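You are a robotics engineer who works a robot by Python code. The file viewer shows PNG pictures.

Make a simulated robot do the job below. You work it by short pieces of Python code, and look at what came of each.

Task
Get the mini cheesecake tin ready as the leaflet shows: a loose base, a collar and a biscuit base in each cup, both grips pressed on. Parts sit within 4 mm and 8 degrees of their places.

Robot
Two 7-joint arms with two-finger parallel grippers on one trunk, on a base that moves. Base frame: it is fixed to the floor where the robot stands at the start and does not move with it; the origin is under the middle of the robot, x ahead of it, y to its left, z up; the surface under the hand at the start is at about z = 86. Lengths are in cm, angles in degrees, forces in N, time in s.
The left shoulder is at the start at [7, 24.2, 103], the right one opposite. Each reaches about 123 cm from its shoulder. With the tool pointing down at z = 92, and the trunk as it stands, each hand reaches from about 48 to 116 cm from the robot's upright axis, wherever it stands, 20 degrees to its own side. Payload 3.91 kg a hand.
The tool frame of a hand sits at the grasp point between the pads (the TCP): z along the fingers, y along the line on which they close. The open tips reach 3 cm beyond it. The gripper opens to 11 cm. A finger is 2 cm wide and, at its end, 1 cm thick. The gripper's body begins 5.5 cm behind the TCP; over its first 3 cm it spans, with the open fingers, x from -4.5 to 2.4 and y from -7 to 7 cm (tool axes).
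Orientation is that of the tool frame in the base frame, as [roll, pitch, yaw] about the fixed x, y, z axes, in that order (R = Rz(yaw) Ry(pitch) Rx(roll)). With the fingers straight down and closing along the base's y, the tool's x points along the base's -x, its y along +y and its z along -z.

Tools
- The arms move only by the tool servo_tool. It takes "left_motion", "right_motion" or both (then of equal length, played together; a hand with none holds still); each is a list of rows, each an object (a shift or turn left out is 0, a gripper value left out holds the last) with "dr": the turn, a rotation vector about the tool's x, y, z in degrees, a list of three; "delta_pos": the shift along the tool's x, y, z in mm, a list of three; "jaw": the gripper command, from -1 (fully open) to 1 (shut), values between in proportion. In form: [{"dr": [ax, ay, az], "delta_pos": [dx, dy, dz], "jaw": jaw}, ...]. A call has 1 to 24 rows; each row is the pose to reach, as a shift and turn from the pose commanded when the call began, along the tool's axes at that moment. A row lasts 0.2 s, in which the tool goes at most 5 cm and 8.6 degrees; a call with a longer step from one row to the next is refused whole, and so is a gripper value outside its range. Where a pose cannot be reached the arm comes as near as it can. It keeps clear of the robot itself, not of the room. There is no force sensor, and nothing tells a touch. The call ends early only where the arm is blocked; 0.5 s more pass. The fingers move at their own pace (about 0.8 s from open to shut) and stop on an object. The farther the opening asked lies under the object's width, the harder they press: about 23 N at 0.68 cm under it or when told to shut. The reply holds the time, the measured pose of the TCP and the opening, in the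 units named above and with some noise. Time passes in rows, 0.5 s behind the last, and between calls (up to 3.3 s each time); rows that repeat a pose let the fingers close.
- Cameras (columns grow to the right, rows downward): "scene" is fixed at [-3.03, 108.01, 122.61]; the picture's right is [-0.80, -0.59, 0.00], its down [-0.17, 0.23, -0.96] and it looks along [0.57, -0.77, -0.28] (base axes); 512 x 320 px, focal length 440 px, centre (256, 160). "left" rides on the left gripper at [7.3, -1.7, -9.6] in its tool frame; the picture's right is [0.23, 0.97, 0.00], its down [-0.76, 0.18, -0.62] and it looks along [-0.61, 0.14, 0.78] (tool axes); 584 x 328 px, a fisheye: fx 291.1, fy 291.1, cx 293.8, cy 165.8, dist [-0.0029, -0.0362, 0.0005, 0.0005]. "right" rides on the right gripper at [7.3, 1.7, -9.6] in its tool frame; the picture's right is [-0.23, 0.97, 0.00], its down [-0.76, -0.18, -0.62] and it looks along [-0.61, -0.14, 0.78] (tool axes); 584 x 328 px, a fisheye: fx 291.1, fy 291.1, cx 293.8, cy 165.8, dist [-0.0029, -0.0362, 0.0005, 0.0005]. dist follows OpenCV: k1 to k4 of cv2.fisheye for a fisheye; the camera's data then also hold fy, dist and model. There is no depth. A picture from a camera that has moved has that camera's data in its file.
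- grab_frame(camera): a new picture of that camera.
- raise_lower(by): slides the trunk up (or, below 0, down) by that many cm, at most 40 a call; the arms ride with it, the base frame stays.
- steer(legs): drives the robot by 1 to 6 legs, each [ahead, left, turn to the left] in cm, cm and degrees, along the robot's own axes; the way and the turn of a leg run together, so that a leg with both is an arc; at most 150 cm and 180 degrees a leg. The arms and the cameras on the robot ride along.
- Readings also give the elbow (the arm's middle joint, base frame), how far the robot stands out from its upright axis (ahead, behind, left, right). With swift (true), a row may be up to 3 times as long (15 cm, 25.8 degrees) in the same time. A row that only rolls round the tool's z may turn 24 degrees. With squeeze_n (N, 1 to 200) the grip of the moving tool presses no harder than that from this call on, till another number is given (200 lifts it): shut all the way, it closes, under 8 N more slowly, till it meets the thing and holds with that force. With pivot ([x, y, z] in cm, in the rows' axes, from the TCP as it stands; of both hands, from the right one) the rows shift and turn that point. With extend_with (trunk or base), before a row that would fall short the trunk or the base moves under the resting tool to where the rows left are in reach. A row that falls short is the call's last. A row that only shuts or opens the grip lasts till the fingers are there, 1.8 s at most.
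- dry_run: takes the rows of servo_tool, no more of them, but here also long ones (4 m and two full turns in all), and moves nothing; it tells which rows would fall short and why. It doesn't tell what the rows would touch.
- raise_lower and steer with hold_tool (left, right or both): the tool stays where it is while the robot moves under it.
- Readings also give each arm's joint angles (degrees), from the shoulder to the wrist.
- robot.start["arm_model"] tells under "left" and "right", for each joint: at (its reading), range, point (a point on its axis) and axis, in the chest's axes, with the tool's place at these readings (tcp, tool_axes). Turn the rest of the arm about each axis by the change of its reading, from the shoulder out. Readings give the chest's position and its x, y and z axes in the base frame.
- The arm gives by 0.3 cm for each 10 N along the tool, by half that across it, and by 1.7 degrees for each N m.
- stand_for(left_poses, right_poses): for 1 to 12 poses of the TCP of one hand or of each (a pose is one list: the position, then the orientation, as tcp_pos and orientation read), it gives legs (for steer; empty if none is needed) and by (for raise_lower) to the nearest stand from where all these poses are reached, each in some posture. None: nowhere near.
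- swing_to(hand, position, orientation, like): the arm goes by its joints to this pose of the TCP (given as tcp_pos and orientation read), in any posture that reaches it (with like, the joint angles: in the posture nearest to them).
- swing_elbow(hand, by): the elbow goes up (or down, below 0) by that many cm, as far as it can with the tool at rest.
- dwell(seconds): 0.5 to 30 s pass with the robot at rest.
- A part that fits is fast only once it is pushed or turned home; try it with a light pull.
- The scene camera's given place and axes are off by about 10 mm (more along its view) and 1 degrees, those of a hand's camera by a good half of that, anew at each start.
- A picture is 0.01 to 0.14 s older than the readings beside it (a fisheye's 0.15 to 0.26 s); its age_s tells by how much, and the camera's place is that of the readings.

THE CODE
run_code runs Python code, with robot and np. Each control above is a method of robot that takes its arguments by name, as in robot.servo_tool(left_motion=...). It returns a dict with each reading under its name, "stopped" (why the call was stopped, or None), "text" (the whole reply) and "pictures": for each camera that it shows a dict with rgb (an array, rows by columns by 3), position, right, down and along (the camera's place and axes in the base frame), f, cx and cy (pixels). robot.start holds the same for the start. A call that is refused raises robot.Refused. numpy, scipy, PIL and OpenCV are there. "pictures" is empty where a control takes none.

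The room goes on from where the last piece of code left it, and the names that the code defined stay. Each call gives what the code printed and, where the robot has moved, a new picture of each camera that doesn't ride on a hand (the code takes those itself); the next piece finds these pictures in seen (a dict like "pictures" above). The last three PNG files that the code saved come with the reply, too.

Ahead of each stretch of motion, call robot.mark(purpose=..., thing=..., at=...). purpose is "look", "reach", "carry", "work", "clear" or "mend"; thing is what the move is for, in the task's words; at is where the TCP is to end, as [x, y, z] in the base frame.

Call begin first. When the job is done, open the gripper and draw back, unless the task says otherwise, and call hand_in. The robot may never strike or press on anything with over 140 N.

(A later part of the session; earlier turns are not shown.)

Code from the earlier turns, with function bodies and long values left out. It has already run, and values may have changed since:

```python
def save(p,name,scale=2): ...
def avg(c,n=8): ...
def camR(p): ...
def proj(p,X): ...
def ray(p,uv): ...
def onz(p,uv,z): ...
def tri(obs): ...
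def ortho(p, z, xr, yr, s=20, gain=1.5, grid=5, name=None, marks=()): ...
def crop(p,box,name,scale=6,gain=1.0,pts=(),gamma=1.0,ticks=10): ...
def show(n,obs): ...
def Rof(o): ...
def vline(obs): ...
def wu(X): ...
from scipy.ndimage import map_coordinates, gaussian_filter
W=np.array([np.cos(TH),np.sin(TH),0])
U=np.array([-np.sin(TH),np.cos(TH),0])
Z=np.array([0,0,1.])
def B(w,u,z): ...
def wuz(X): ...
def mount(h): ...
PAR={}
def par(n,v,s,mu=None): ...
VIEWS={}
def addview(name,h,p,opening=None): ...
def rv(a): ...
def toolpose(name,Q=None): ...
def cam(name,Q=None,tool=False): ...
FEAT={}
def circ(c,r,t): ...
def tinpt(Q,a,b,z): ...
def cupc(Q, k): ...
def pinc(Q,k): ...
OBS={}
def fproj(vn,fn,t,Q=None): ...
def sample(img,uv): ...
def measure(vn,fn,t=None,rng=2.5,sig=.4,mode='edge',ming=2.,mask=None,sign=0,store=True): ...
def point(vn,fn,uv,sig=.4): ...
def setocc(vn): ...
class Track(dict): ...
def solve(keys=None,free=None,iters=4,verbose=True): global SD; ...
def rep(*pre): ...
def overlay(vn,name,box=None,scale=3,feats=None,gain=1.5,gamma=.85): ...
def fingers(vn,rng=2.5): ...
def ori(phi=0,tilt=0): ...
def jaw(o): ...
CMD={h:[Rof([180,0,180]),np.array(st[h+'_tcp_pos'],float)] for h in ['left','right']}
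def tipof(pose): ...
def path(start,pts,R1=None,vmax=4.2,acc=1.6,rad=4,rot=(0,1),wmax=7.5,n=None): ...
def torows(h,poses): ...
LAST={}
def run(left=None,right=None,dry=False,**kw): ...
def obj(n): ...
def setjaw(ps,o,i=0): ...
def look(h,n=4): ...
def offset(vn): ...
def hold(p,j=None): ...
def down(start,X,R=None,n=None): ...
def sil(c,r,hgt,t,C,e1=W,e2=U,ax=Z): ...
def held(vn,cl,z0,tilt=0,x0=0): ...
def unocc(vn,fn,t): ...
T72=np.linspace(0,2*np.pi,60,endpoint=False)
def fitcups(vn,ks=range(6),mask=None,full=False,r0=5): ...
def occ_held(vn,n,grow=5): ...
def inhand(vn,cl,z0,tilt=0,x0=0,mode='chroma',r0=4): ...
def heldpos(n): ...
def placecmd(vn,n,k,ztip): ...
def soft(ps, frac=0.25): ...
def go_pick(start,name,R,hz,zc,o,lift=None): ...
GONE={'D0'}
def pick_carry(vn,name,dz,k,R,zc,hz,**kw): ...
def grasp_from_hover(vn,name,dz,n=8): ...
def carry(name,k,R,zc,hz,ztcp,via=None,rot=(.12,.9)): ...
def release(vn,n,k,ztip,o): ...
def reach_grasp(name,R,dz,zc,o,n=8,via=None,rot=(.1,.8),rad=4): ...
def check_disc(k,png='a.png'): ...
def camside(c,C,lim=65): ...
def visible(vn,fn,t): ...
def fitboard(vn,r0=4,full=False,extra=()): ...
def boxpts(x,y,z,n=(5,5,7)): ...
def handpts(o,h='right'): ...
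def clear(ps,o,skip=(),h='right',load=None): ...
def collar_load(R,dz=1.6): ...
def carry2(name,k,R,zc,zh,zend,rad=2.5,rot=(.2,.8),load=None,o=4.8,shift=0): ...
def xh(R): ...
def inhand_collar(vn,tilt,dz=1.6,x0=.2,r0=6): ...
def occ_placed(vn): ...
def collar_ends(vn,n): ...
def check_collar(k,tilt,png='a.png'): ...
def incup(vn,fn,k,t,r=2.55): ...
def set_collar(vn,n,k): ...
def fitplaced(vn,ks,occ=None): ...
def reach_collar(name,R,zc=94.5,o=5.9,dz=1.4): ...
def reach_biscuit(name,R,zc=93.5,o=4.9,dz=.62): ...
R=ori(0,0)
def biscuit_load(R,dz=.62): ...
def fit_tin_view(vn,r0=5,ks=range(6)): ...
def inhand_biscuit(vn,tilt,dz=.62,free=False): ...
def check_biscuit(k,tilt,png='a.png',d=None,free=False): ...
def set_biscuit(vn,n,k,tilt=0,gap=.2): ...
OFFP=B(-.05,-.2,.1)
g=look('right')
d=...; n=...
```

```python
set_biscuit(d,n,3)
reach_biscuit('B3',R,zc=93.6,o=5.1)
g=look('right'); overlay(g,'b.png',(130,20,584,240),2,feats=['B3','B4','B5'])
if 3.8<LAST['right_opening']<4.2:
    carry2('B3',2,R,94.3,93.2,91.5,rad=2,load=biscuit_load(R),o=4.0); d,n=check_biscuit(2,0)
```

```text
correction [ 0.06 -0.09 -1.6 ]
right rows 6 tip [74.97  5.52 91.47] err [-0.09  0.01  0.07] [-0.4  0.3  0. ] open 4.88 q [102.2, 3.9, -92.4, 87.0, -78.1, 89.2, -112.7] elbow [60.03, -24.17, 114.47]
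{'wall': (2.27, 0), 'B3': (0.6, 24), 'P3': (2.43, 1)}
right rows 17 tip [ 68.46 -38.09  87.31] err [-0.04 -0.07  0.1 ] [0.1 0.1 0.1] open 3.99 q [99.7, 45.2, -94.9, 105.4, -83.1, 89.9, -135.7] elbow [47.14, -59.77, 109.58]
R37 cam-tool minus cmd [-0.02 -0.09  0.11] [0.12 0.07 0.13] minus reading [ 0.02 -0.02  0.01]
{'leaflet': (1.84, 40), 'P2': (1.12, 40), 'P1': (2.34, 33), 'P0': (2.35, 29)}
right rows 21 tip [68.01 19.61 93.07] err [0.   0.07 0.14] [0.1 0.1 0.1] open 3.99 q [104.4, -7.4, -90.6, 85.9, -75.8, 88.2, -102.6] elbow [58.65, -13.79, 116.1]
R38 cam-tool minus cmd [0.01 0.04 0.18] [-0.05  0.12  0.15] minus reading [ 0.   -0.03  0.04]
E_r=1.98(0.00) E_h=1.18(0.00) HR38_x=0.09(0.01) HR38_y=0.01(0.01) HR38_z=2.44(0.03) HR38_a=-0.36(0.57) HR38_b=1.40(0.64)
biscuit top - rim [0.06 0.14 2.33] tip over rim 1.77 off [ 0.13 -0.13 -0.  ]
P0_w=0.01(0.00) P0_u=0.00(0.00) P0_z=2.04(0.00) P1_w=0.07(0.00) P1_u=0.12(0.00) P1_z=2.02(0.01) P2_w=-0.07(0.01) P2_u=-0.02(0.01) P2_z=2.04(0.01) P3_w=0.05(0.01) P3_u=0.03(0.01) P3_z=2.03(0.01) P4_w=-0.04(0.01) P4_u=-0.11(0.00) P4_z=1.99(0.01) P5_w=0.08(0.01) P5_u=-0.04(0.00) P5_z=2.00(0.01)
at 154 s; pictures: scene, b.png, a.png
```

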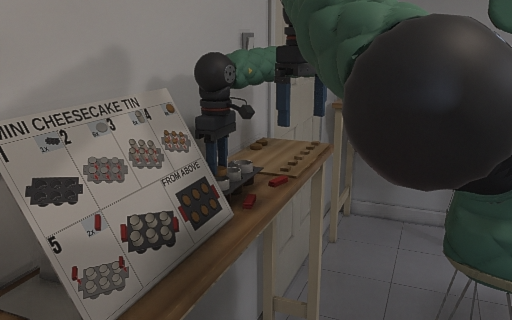

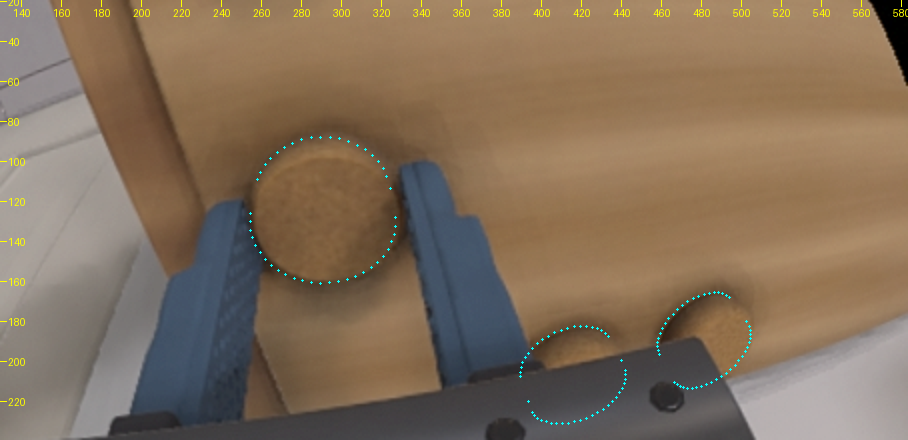

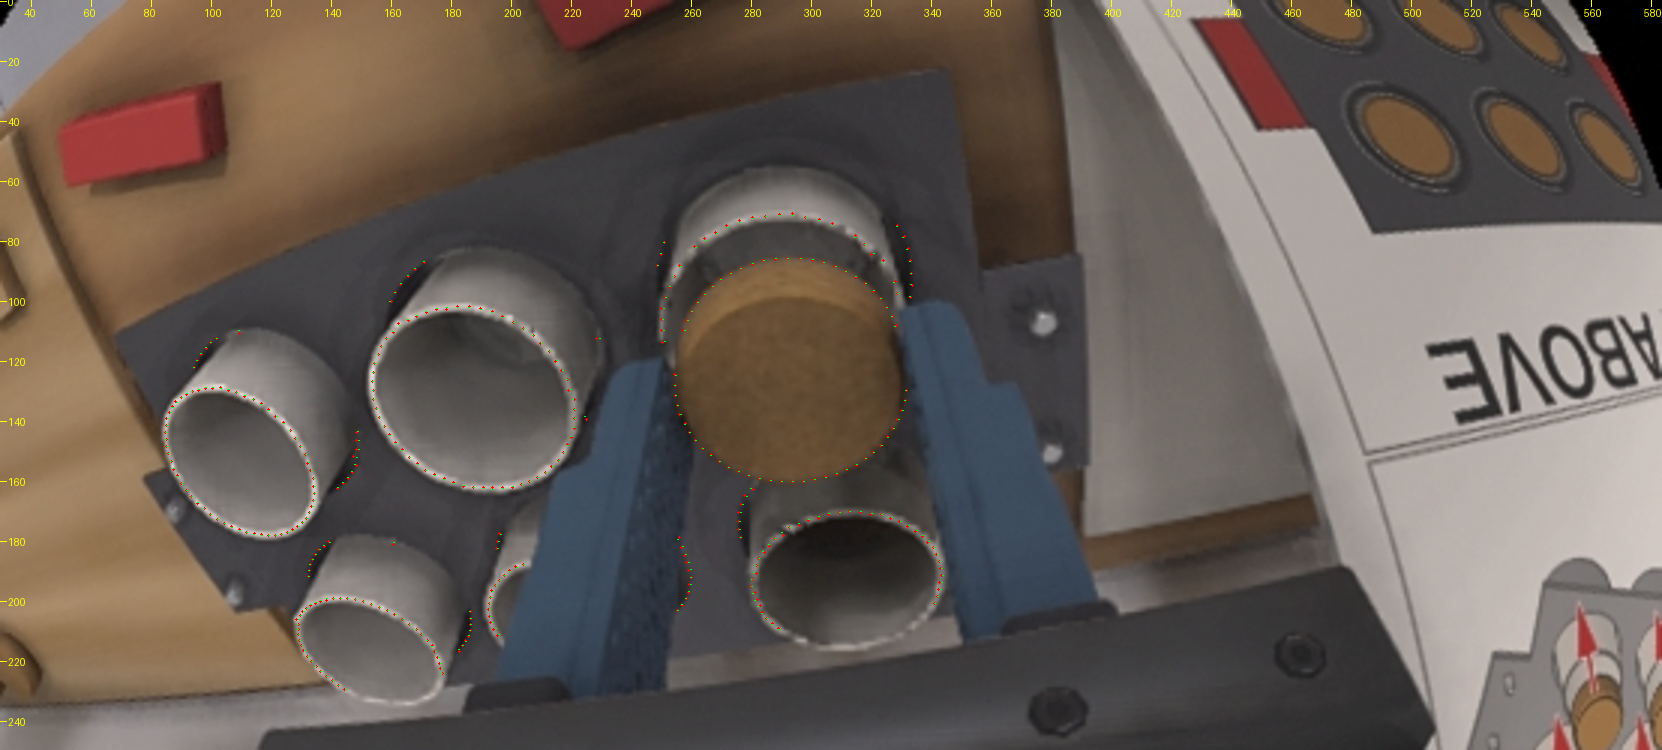

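```python
set_biscuit(d,n,2)
R=ori(0,12); t0=tipof(CMD['right']); X=obj('B4')-OFFP
ps=path(CMD['right'],[[t0[0],t0[1],93.6],[X[0],X[1],93.6],X+Z*1.3],R,rot=(.1,.7),vmax=4.2,acc=1.3,rad=2.1); ps=setjaw(soft(ps),4.55,3)
clear(ps[2:],4.9)
robot.mark(purpose='reach',thing='biscuit base',at=(obj('B4')-Z*.62-3*R[:,2]).tolist())
run(right=ps)
a=look('right'); fitboard(a); rep('B4','B5','B_'); overlay(a,'a.png',(130,0,400,160),6)
```

```text
correction [-0.06 -0.14 -1.57]
right rows 6 tip [67.95 19.47 91.5 ] err [-0.13  0.16  0.11] [-0.   0.2  0.1] open 4.89 q [103.5, -7.2, -91.4, 86.4, -76.6, 87.5, -102.3] elbow [58.75, -13.87, 115.38]
{'wall': (2.02, 12), 'B4': (1.3, 14), 'B5': (1.23, 14), 'P2': (2.42, 0), 'P1': (2.37, 2), 'P0': (2.34, 3), 'switch': (2.25, 11)}
right rows 17 tip [ 76.89 -25.09  89.23] err [-0.2  -0.01  0.14] [-0.2   0.2   0.06] open 4.57 q [101.8, 32.5, -96.1, 101.6, -90.2, 81.2, -126.2] elbow [53.9, -49.95, 112.43]
R39 cam-tool minus cmd [-0.12 -0.17  0.16] [-0.26  0.26  0.11] minus reading [ 0.08 -0.16  0.02]
R39 seen ['B4', 'B5'] off [-0.14 -0.22  0.04]
B_z=88.03(0.00) B_r=1.87(0.00) B4_w=76.84(0.01) B4_u=-25.28(0.01) B5_w=77.04(0.02) B5_u=-31.01(0.02) B_h=1.38(0.00)
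at 159 s; pictures: scene, a.png
```

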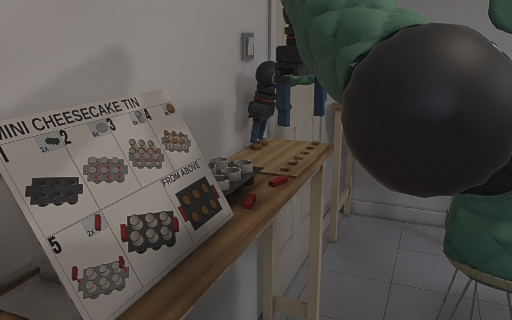

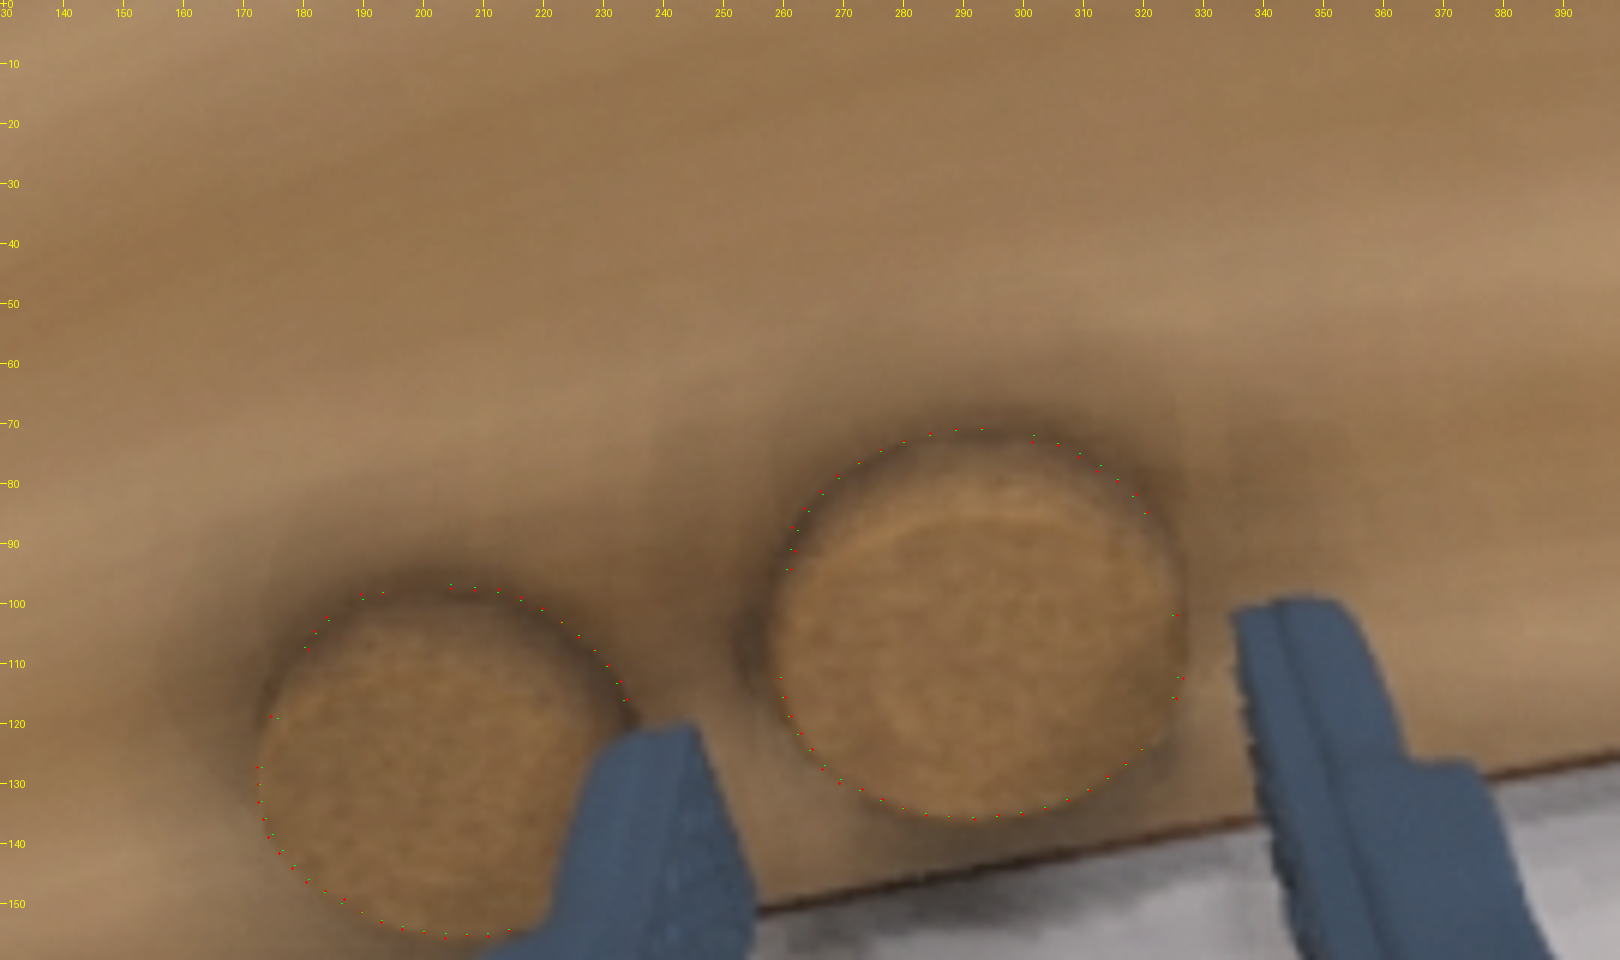

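```python
off=offset(a); off[2]=.09
ps=path(CMD['right'],[obj('B4')-Z*.62-off],vmax=1.2,acc=.7); ps+=hold(ps[-1],1.0); run(right=ps,squeeze_n=6); GONE.add('B4')
g=look('right'); overlay(g,'b.png',(130,20,584,240),2,feats=['B4','B5'])
OFF=B(.03,-.2,.08)
if 3.8<LAST['right_opening']<4.2:
    carry2('B4',1,R,94.5,93.3,91.7,rad=2,load=biscuit_load(R),o=4.0); d,n=check_biscuit(1,12)
```

```text
right rows 5 tip [ 76.98 -25.06  87.32] err [-0.2   0.    0.06] [-0.29 -0.2   0.04] open 3.94 q [101.2, 32.5, -97.3, 101.8, -91.3, 79.5, -125.8] elbow [53.88, -50.0, 111.81]
R40 cam-tool minus cmd [-0.08 -0.14  0.13] [-0.16 -0.15  0.17] minus reading [ 0.13 -0.14  0.08]
{'wall': (1.96, 2), 'switch': (2.19, 3), 'B5': (0.8, 0), 'P2': (2.44, 30), 'P1': (1.22, 30), 'P0': (2.43, 30)}
right rows 16 tip [67.99 12.58 93.22] err [-0.15  0.06  0.08] [0.2  0.   0.04] open 3.94 q [106.7, 1.1, -92.4, 98.4, -86.0, 83.5, -97.9] elbow [58.6, -21.38, 118.19]
R41 cam-tool minus cmd [ 0.15 -0.16  0.17] [0.12 0.1  0.01] minus reading [ 0.3  -0.22  0.1 ]
E_r=1.98(0.00) E_h=1.18(0.00) HR41_x=-0.13(0.01) HR41_y=-0.00(0.01) HR41_z=2.47(0.03) HR41_a=0.05(0.46) HR41_b=0.37(0.45)
biscuit top - rim [-0.05 -0.25  2.49] tip over rim 1.94 off [ 0.03 -0.31 -0.  ]
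P0_w=0.01(0.00) P0_u=0.00(0.00) P0_z=2.04(0.00) P1_w=0.07(0.00) P1_u=0.13(0.00) P1_z=2.02(0.01) P2_w=-0.07(0.01) P2_u=-0.02(0.00) P2_z=2.04(0.01) P3_w=0.05(0.01) P3_u=0.03(0.01) P3_z=2.03(0.01) P4_w=-0.04(0.01) P4_u=-0.12(0.00) P4_z=2.00(0.01) P5_w=0.08(0.01) P5_u=-0.05(0.00) P5_z=2.00(0.01)
at 165 s; pictures: scene, b.png, a.png
```

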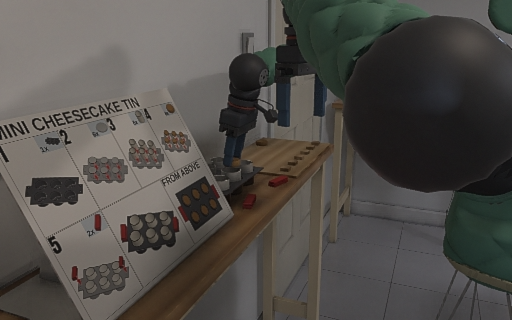

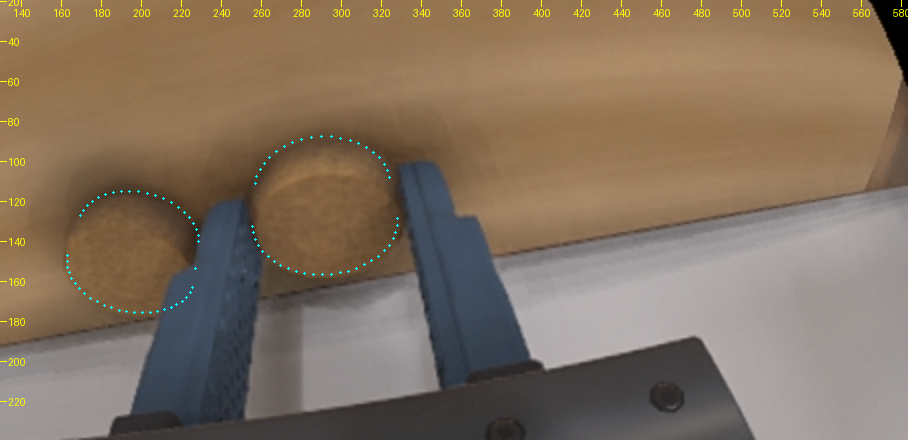

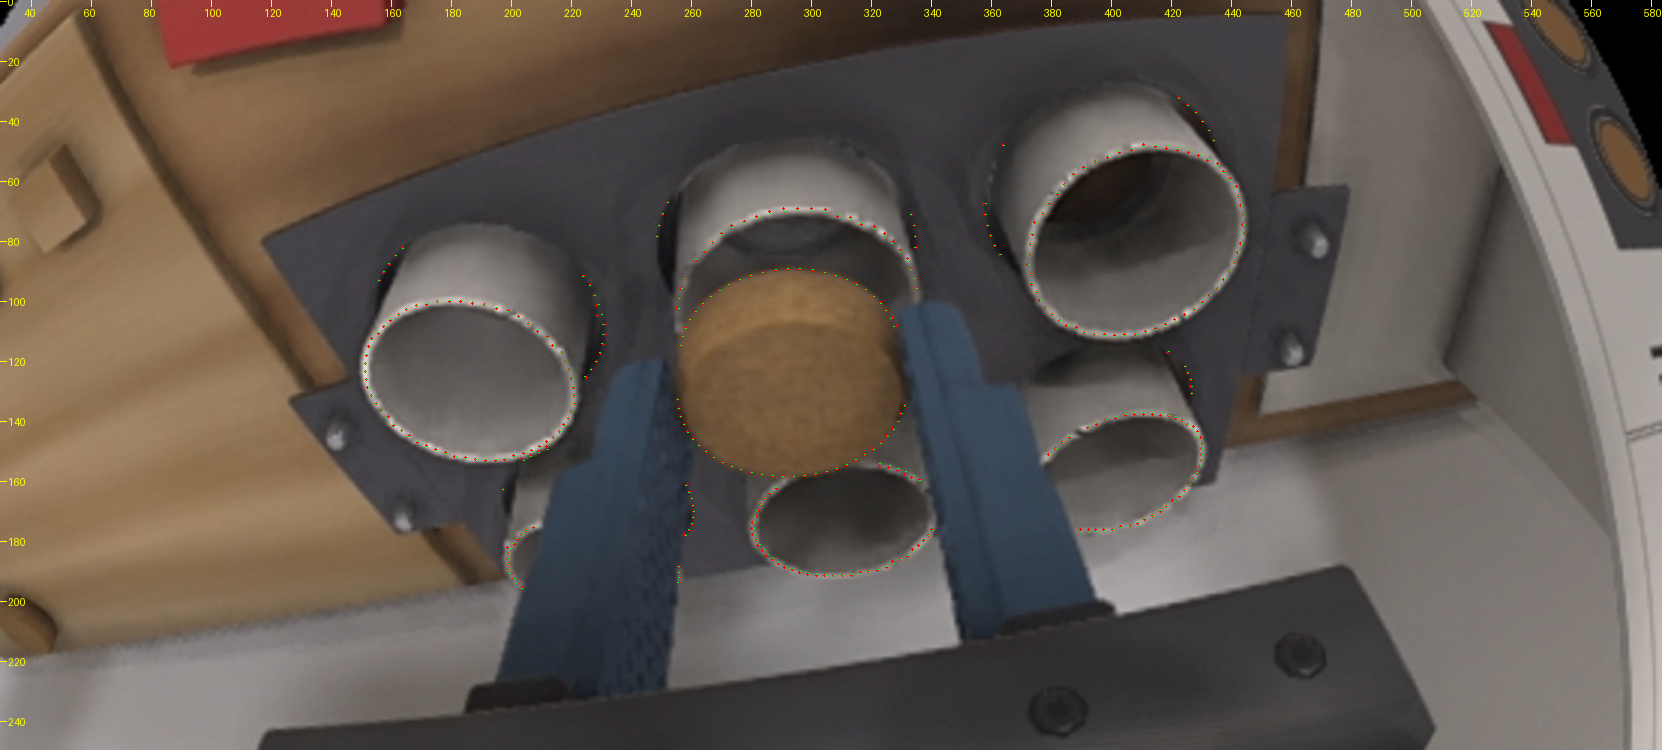

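```python
set_biscuit(d,n,1,tilt=12,gap=.15)
OFFP=B(-.12,-.2,.07)
reach_biscuit('B5',R,zc=93.6,o=5.1)
g=look('right'); overlay(g,'b.png',(130,20,584,240),2,feats=['B5'])
if 3.8<LAST['right_opening']<4.2:
    carry2('B5',0,R,94.5,93.3,91.7,rad=2,load=biscuit_load(R),o=4.0); d,n=check_biscuit(0,12)
```

```text
correction [ 0.05  0.25 -1.58]
right rows 6 tip [68.04 12.82 91.64] err [-0.09 -0.02 -0.1 ] [ 0.2   0.1  -0.06] open 4.94 q [105.7, 0.7, -93.3, 98.6, -87.0, 82.7, -97.4] elbow [59.4, -21.25, 117.19]
{'wall': (1.77, 22), 'B5': (0.65, 24), 'P1': (2.17, 1), 'P0': (2.17, 4), 'switch': (1.94, 21)}
right rows 17 tip [ 77.16 -30.81  87.34] err [-0.19 -0.05  0.21] [ 0.2  -0.   -0.06] open 3.95 q [101.0, 36.8, -97.3, 101.1, -90.7, 79.4, -130.8] elbow [51.7, -53.54, 111.03]
R42 cam-tool minus cmd [-0.12 -0.05  0.19] [-0.01  0.08 -0.07] minus reading [ 0.07 -0.   -0.02]
{'wall': (1.77, 0), 'switch': (1.91, 3), 'P1': (2.44, 30), 'P0': (1.22, 30)}
right rows 16 tip [67.94  5.59 93.22] err [-0.17  0.05  0.15] [ 0.2  -0.   -0.06] open 3.95 q [106.4, 8.1, -92.7, 103.4, -86.4, 83.5, -100.0] elbow [58.94, -28.06, 117.89]
R43 cam-tool minus cmd [ 0.01 -0.05  0.1 ] [ 0.01  0.08 -0.02] minus reading [ 0.18 -0.09 -0.05]
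E_r=1.98(0.00) E_h=1.18(0.00) HR43_x=-0.12(0.02) HR43_y=0.01(0.01) HR43_z=2.56(0.03) HR43_a=0.35(0.48) HR43_b=1.48(0.45)
biscuit top - rim [0.03 0.02 2.41] tip over rim 1.95 off [ 0.04 -0.18  0.03]
P0_w=0.01(0.00) P0_u=-0.00(0.00) P0_z=2.04(0.00) P1_w=0.07(0.00) P1_u=0.13(0.00) P1_z=2.02(0.01) P2_w=-0.07(0.00) P2_u=-0.01(0.00) P2_z=2.03(0.01) P3_w=0.05(0.01) P3_u=0.03(0.01) P3_z=2.04(0.01) P4_w=-0.04(0.01) P4_u=-0.12(0.00) P4_z=2.01(0.01) P5_w=0.08(0.01) P5_u=-0.05(0.00) P5_z=2.01(0.01)
at 175 s; pictures: scene, b.png, a.png
```

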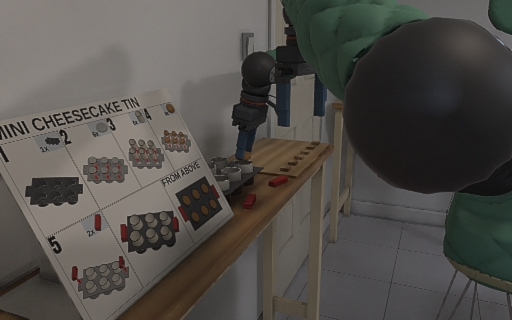

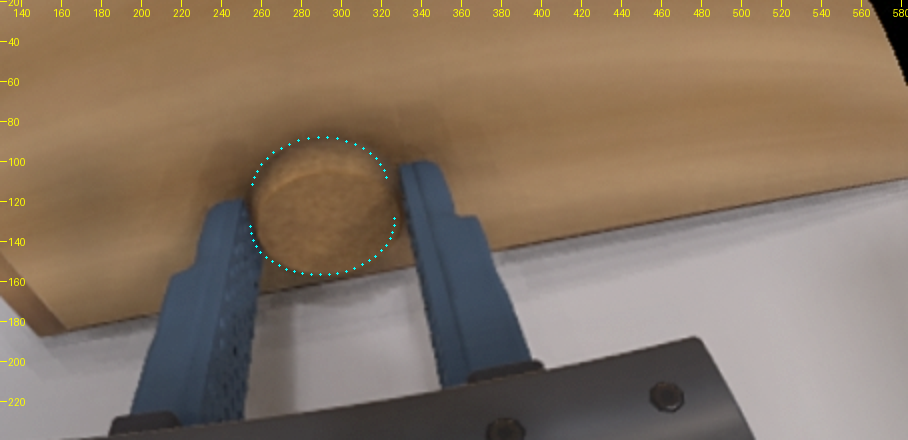

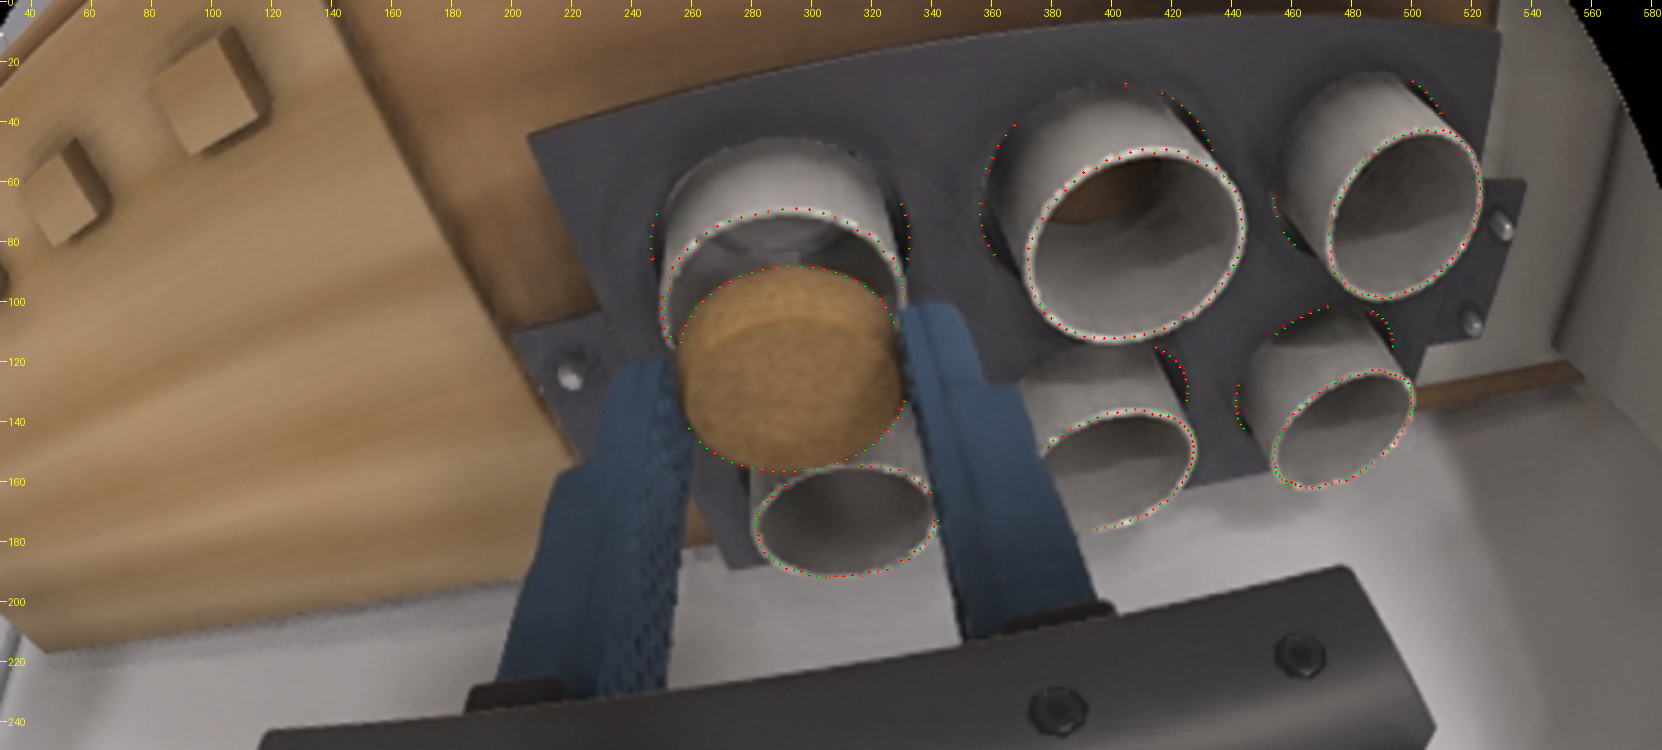

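```python
set_biscuit(d,n,0,tilt=12,gap=.15)
crop(VIEWS['R10']['p'],(20,10,120,90),'a.png',12,gain=1.8)
crop(VIEWS['L2']['p'],(190,115,270,165),'b.png',14,gain=2)
crop(VIEWS['R38']['p'],(30,10,130,90),'c.png',12,gain=1.8)
```

```text
correction [-0.03 -0.02 -1.59]
right rows 6 tip [67.92  5.57 91.63] err [-0.17  0.12  0.12] [ 0.2   0.1  -0.06] open 4.88 q [106.0, 8.0, -94.1, 103.9, -87.1, 82.2, -99.4] elbow [58.97, -27.99, 117.47]
at 176 s; pictures: scene, a.png, b.png, c.png
```

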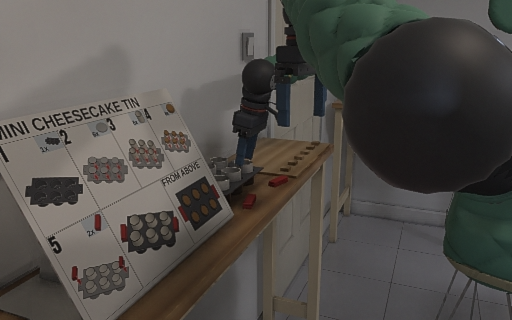

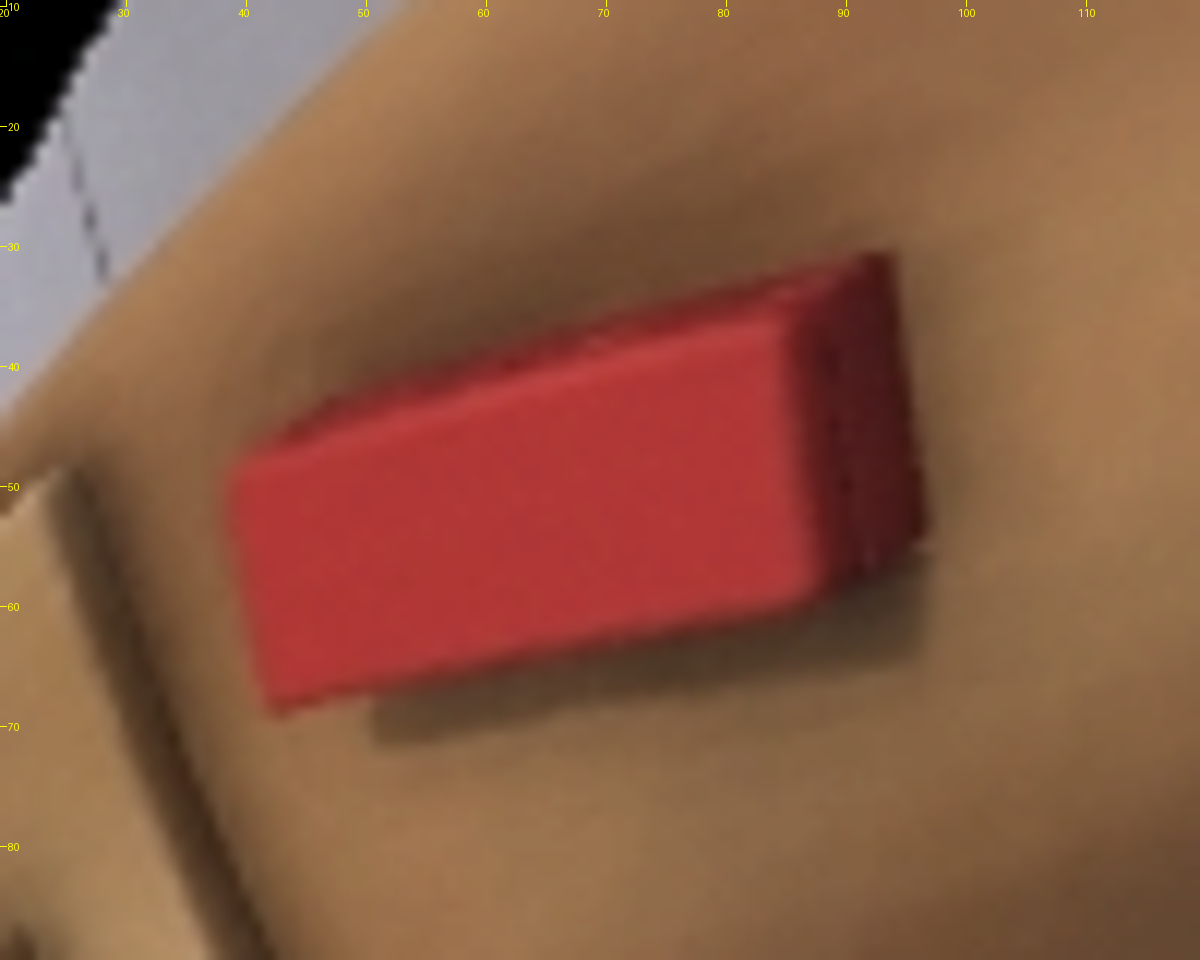

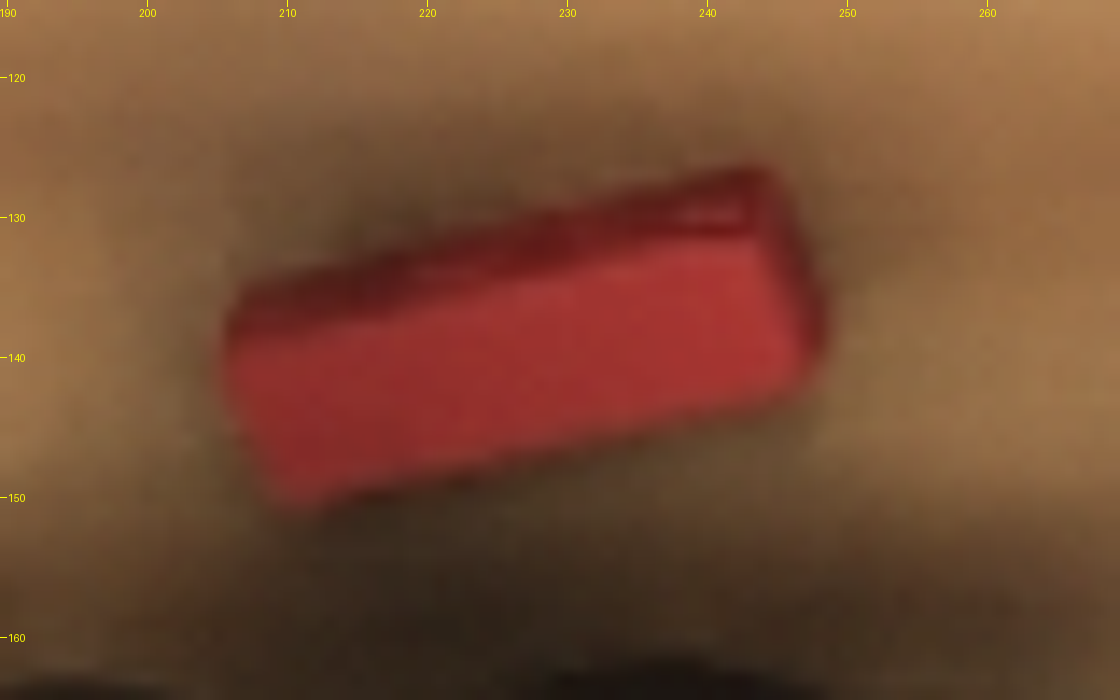

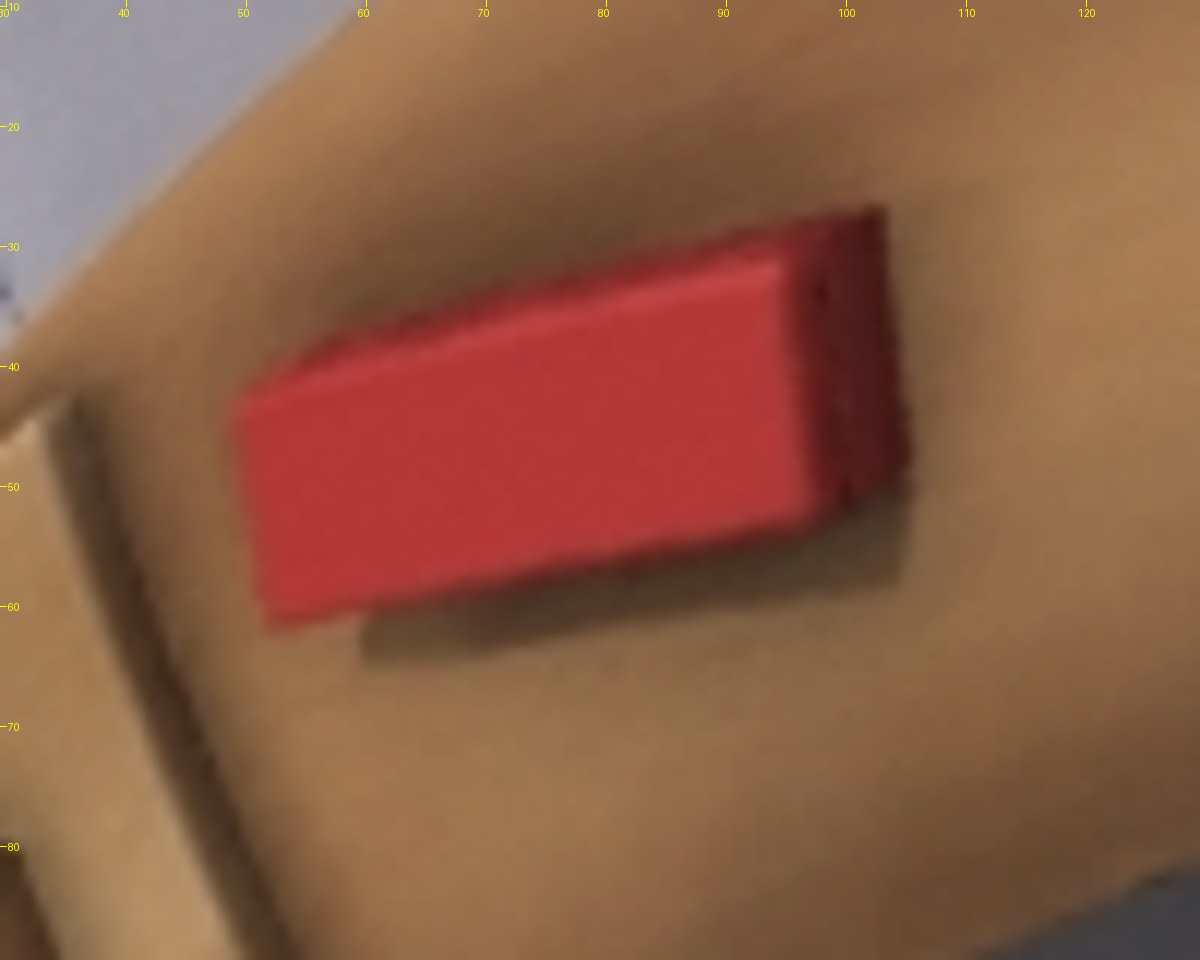

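```python
par('G_l',3.0,.4);par('G_b',1.1,.3);par('G_h',1.3,.3);par('T_z',86.07,.1)
for nme,c in [('GR',[(cam('R10'),(41,59)),(cam('R10'),(86.5,48))]),('GL',[(cam('L2'),(208,145)),(cam('L2'),(245.5,137))])]:
    e=[wuz(onz(p,np.array(q,float),87.4)) for p,q in c]; m=(e[0]+e[1])/2; dv=e[1]-e[0]
    par(nme+'_w',m[0],1);par(nme+'_u',m[1],1);par(nme+'_a',np.degrees(np.arctan2(-dv[0],dv[1])),10); print(nme,m.round(2),np.linalg.norm(dv),PAR[nme+'_a'])
EDGES=[(ax,s1,s2) for ax in range(3) for s1 in (-1,1) for s2 in (-1,1)]
def boxedge(c,R,hs,e,t):
    ax,s1,s2=e; o=[i for i in range(3) if i!=ax]; q=np.zeros((len(t),3)); q[:,ax]=t*hs[ax]; q[:,o[0]]=s1*hs[o[0]]; q[:,o[1]]=s2*hs[o[1]]
    return c+q@R.T
BOX={}
def ghs(Q): return np.array([Q['G_b'],Q['G_l'],Q['G_h']/2])
def addbox(nme,fn,tool=False):
    BOX[nme]=(fn,tool)
    for e in EDGES: FEAT[f'{nme}e{e}']=(lambda Q,t,v,e=e: boxedge(*fn(Q),ghs(Q),e,t),tool)
for nme in ('GR','GL'):
    addbox(nme,lambda Q,nme=nme:(B(Q[nme+'_w'],Q[nme+'_u'],Q['T_z']+Q['G_h']/2),rv([0,0,Q[nme+'_a']])@np.stack([W,U,Z],1)))
def measbox(vn,nme,rng,sig=.5,useocc=True):
    fn,tool=BOX[nme]; c,R=fn(PAR); hs=ghs(PAR); C=R.T@(cam(vn,tool=tool)['position']-c); v=VIEWS[vn]
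    if 'red' not in v:
        a=v['p']['rgb'].astype(float); q=np.clip(a[...,0]-1.55*a[...,1],0,None); q=np.minimum(q/(a[...,0]+10)*100,45)
        v['red']=gaussian_filter(np.stack([q,q,q],-1),(.5,.5,0))
    keep=v.get('img'); v['img']=v['red']
    for e in EDGES:
        ax,s1,s2=e; o=[i for i in range(3) if i!=ax]; key=f'{nme}e{e}'
        if (s1*C[o[0]]>hs[o[0]])!=(s2*C[o[1]]>hs[o[1]]):
            t=np.linspace(-.8,.8,[7,16,4][ax]) if ax<2 else np.linspace(-.5,.5,4)
            measure(vn,key,t,rng=rng,sig=sig,ming=8,mask=unocc(vn,key,t) if (useocc and 'occ' in v) else None)
        else: OBS.pop((vn,key),None)
    if keep is None: v.pop('img')
    else: v['img']=keep
GV={'GR':['R10','R11','R38','R26','R8','R28','R41','S0'],'GL':['L2','R10','R11','R38','S0']}
for rng in (5,3,1.5):
    for nme,vs in GV.items():
        for vn in vs: measbox(vn,nme,rng if vn!='S0' else 2,sig=.5 if vn!='S0' else 1)
    solve([k for k in OBS if k[1][0]=='G'],free=lambda s:s[0] in 'GT',verbose=True)
rep('G','T')
overlay('R10','a.png',(20,0,280,90),6); overlay('L2','b.png',(190,115,270,165),12)
crop(VIEWS['R31']['p'],(385,100,465,215),'c.png',10,gain=2,pts=[fproj('R31',f'pin{k}',np.zeros(1))[0] for k in (0,1)])
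```

```text
GR [59.28  3.45 87.4 ] 5.7025706689120925 -17.023830623957746
GL [60.43 19.01 87.4 ] 5.706795524958689 10.213577426619787
median |res| px 0.283 n 470
median |res| px 0.283 n 489
median |res| px 0.268 n 476
G_l=2.96(0.01) G_b=0.99(0.00) G_h=1.31(0.03) T_z=85.86(0.03) GR_w=59.22(0.00) GR_u=3.02(0.02) GR_a=-17.50(0.12) GL_w=60.70(0.01) GL_u=18.74(0.01) GL_a=11.58(0.31)
at 176 s; pictures: a.png, b.png, c.png
```

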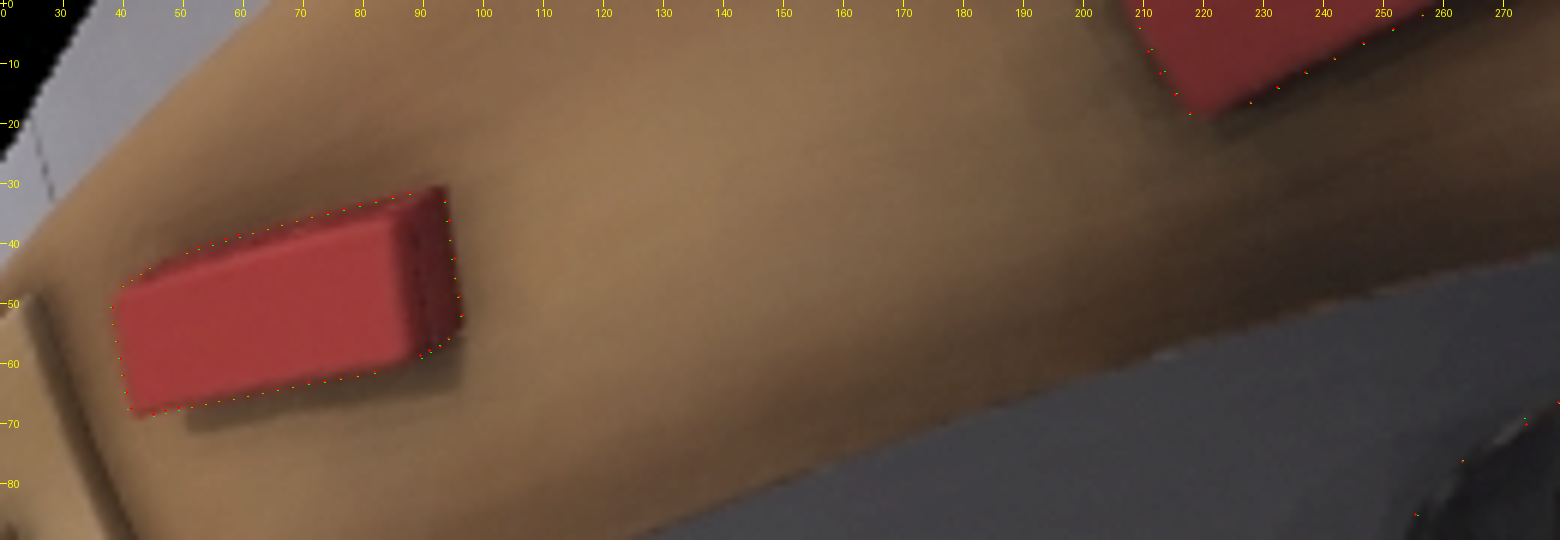

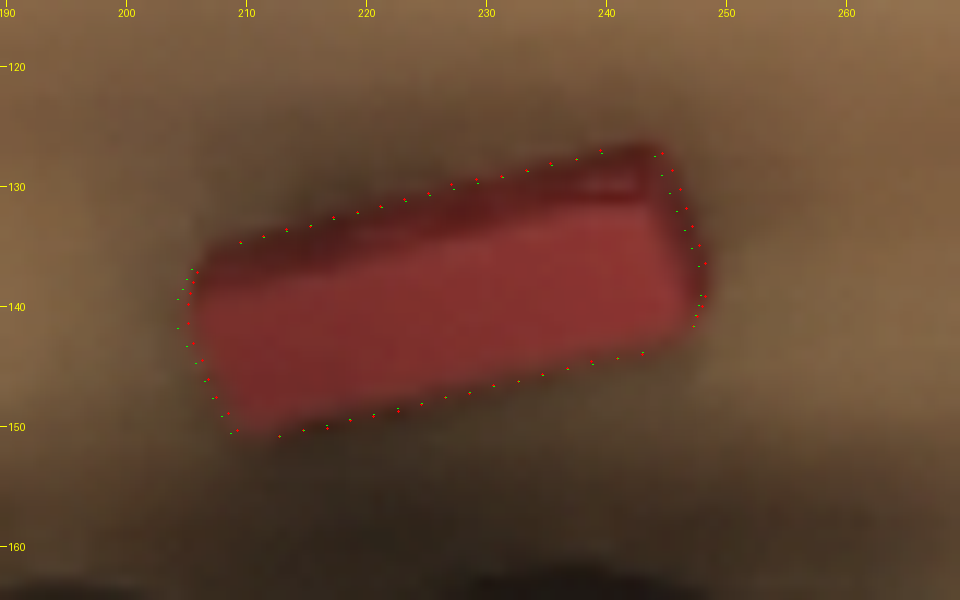

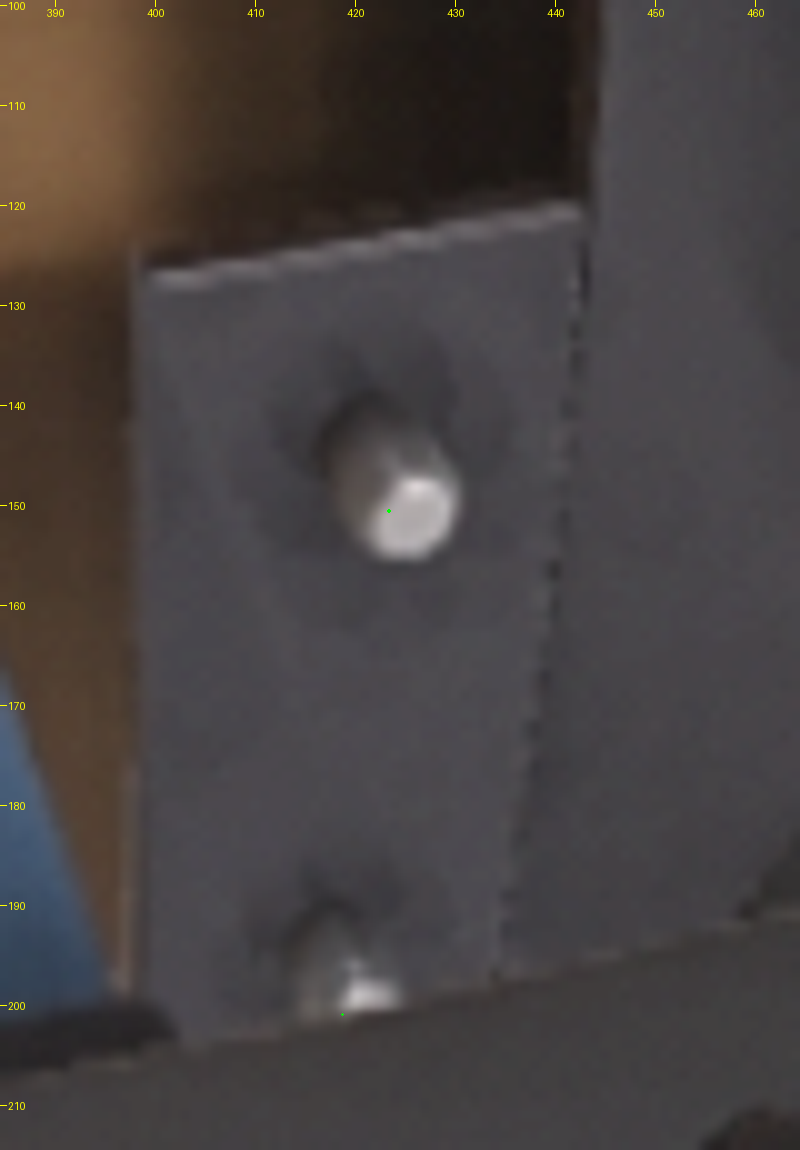

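```python
tinviews=[v for v in VIEWS if v[0]=='R' and any(k[0]==v and (k[1][:3]=='cup' or k[1][0]=='P') for k in OBS)]
print(tinviews)
def blob(vn,fn,rad=5):
    uv=fproj(vn,fn,np.zeros(1))[0]; v=VIEWS[vn]
    if not(8<uv[0]<575 and 6<uv[1]<300) or v['occ'][int(uv[1]),int(uv[0])]: return None
    c=cam(vn); X=FEAT[fn][0](PAR,np.zeros(1),v)[0]; dd=c['position']-X
    if dd[2]/np.linalg.norm(dd)<.72: return None
    g=v['p']['rgb'].astype(float).mean(2); u0,v0=np.round(uv).astype(int); sub=g[v0-rad-1:v0+rad+2,u0-rad-1:u0+rad+2]
    hi=np.percentile(sub,88); lo=np.percentile(sub,25)
    if hi-lo<15: return None
    w=np.clip((sub-(lo+.6*(hi-lo)))/(.3*(hi-lo)),0,1); yy,xx=np.mgrid[:sub.shape[0],:sub.shape[1]]
    return np.array([(w*xx).sum()/w.sum()+u0-rad-1,(w*yy).sum()/w.sum()+v0-rad-1])
for k in range(4):
    ob=[]
    for vn in tinviews:
        q=blob(vn,f'pin{k}')
        if q is not None: ob.append((cam(vn),q)); point(vn,f'pin{k}',q,.6)
    X,r=tri(ob); print(k,len(ob),wuz(X).round(2),wuz(X-pinc(PAR,k)).round(2),np.abs(r).max(1).round(1))
par('pl_u',11,.4);par('pl_w',7.4,.4);par('ear_u',13.5,.4);par('ear_w',3.1,.4)
def seg(f): return (lambda Q,t,v: np.array([tinpt(Q,*f(Q,x),Q['tin_z']) for x in t]),False)
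FEAT['tinF']=seg(lambda Q,x:(-Q['pl_w'],x*Q['pl_u']))
for s in (-1,1):
    FEAT[f'tinS{s}']=seg(lambda Q,x,s=s:(-Q['ear_w']+x*(Q['ear_w']-Q['pl_w']),s*Q['pl_u']))
    FEAT[f'tinE{s}']=seg(lambda Q,x,s=s:(x*Q['ear_w'],s*Q['ear_u']))
    for e in (-1,1): FEAT[f'tinA{s}{e}']=seg(lambda Q,x,s=s,e=e:(e*Q['ear_w'],s*(Q['pl_u']+x*(Q['ear_u']-Q['pl_u']))))
TE={'tinF':np.linspace(-.95,.95,24),**{f'tinS{s}':np.linspace(.15,.85,6) for s in(-1,1)},**{f'tinE{s}':np.linspace(-.85,.85,10) for s in(-1,1)},**{f'tinA{s}{e}':np.linspace(.2,.8,4) for s in(-1,1) for e in (-1,1)}}
def tinedges(vn,rng):
    for fn,t in TE.items(): measure(vn,fn,t,rng=rng,sig=.8,ming=6,mask=unocc(vn,fn,t))
for rng in (6,3,1.5):
    for vn in ['R4','R8','R10','R11','R13','R15','R17','R1']: tinedges(vn,rng)
    solve([k for k in OBS if k[1][:3]=='tin'],free=lambda s:s[:3] in('pl_','ear'),verbose=True)
solve(iters=2); rep('right','left','tin','pin','pl_','ear','G','T','f_')
overlay('R8','a.png',(90,0,520,230),4)
```

```text
['R0', 'R1', 'R4', 'R5', 'R8', 'R10', 'R11', 'R13', 'R15', 'R17', 'R20', 'R22', 'R24', 'R26', 'R28', 'R30', 'R31', 'R32', 'R34', 'R36', 'R38', 'R41', 'R43']
0 8 [6.961e+01 4.000e-02 8.997e+01] [-0.01  0.09  0.12] [0.6 0.3 0.2 0.5 0.5 0.8 1.1 0.5]
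1 4 [73.01  0.21 90.39] [-0.23  0.3   0.53] [0.2 1.1 1.3 0.6]
2 5 [69.78 24.76 89.87] [ 0.01 -0.03  0.02] [0.2 0.4 0.1 0.5 0.3]
3 7 [73.39 24.73 89.85] [-0.01 -0.04  0.  ] [0.2 0.4 0.4 0.4 0.2 0.8 0.2]
median |res| px 0.424 n 348
median |res| px 0.418 n 345
median |res| px 0.321 n 317
median |res| px 0.189 n 10484
left_t0=0.01(0.02) left_r0=-0.42(0.09) left_t1=0.08(0.03) left_r1=-0.16(0.07) left_t2=0.49(0.03) left_r2=0.08(0.05) right_t0=-0.11(0.01) right_r0=-0.74(0.03) right_t1=-0.04(0.02) right_r1=0.52(0.03) right_t2=-0.88(0.03) right_r2=0.20(0.03) tin_w=71.51(0.02) tin_u=12.47(0.01) tin_a=-0.34(0.04) tin_z=89.32(0.04) tin_pu=7.01(0.01) tin_pw=7.00(0.01) pin_u=12.43(0.01) pin_w=1.80(0.01) pin_h=0.62(0.02) f_x=0.97(0.00) f_z=2.93(0.04) f_o=0.08(0.01) G_l=2.96(0.01) G_b=0.99(0.00) G_h=1.32(0.03) T_z=85.90(0.05) GR_w=59.19(0.02) GR_u=3.09(0.03) GR_a=-17.56(0.13) GL_w=60.68(0.02) GL_u=18.84(0.02) GL_a=11.64(0.32) pl_u=11.21(0.01) pl_w=7.63(0.01) ear_u=13.57(0.01) ear_w=3.01(0.01)
at 176 s; pictures: a.png
```

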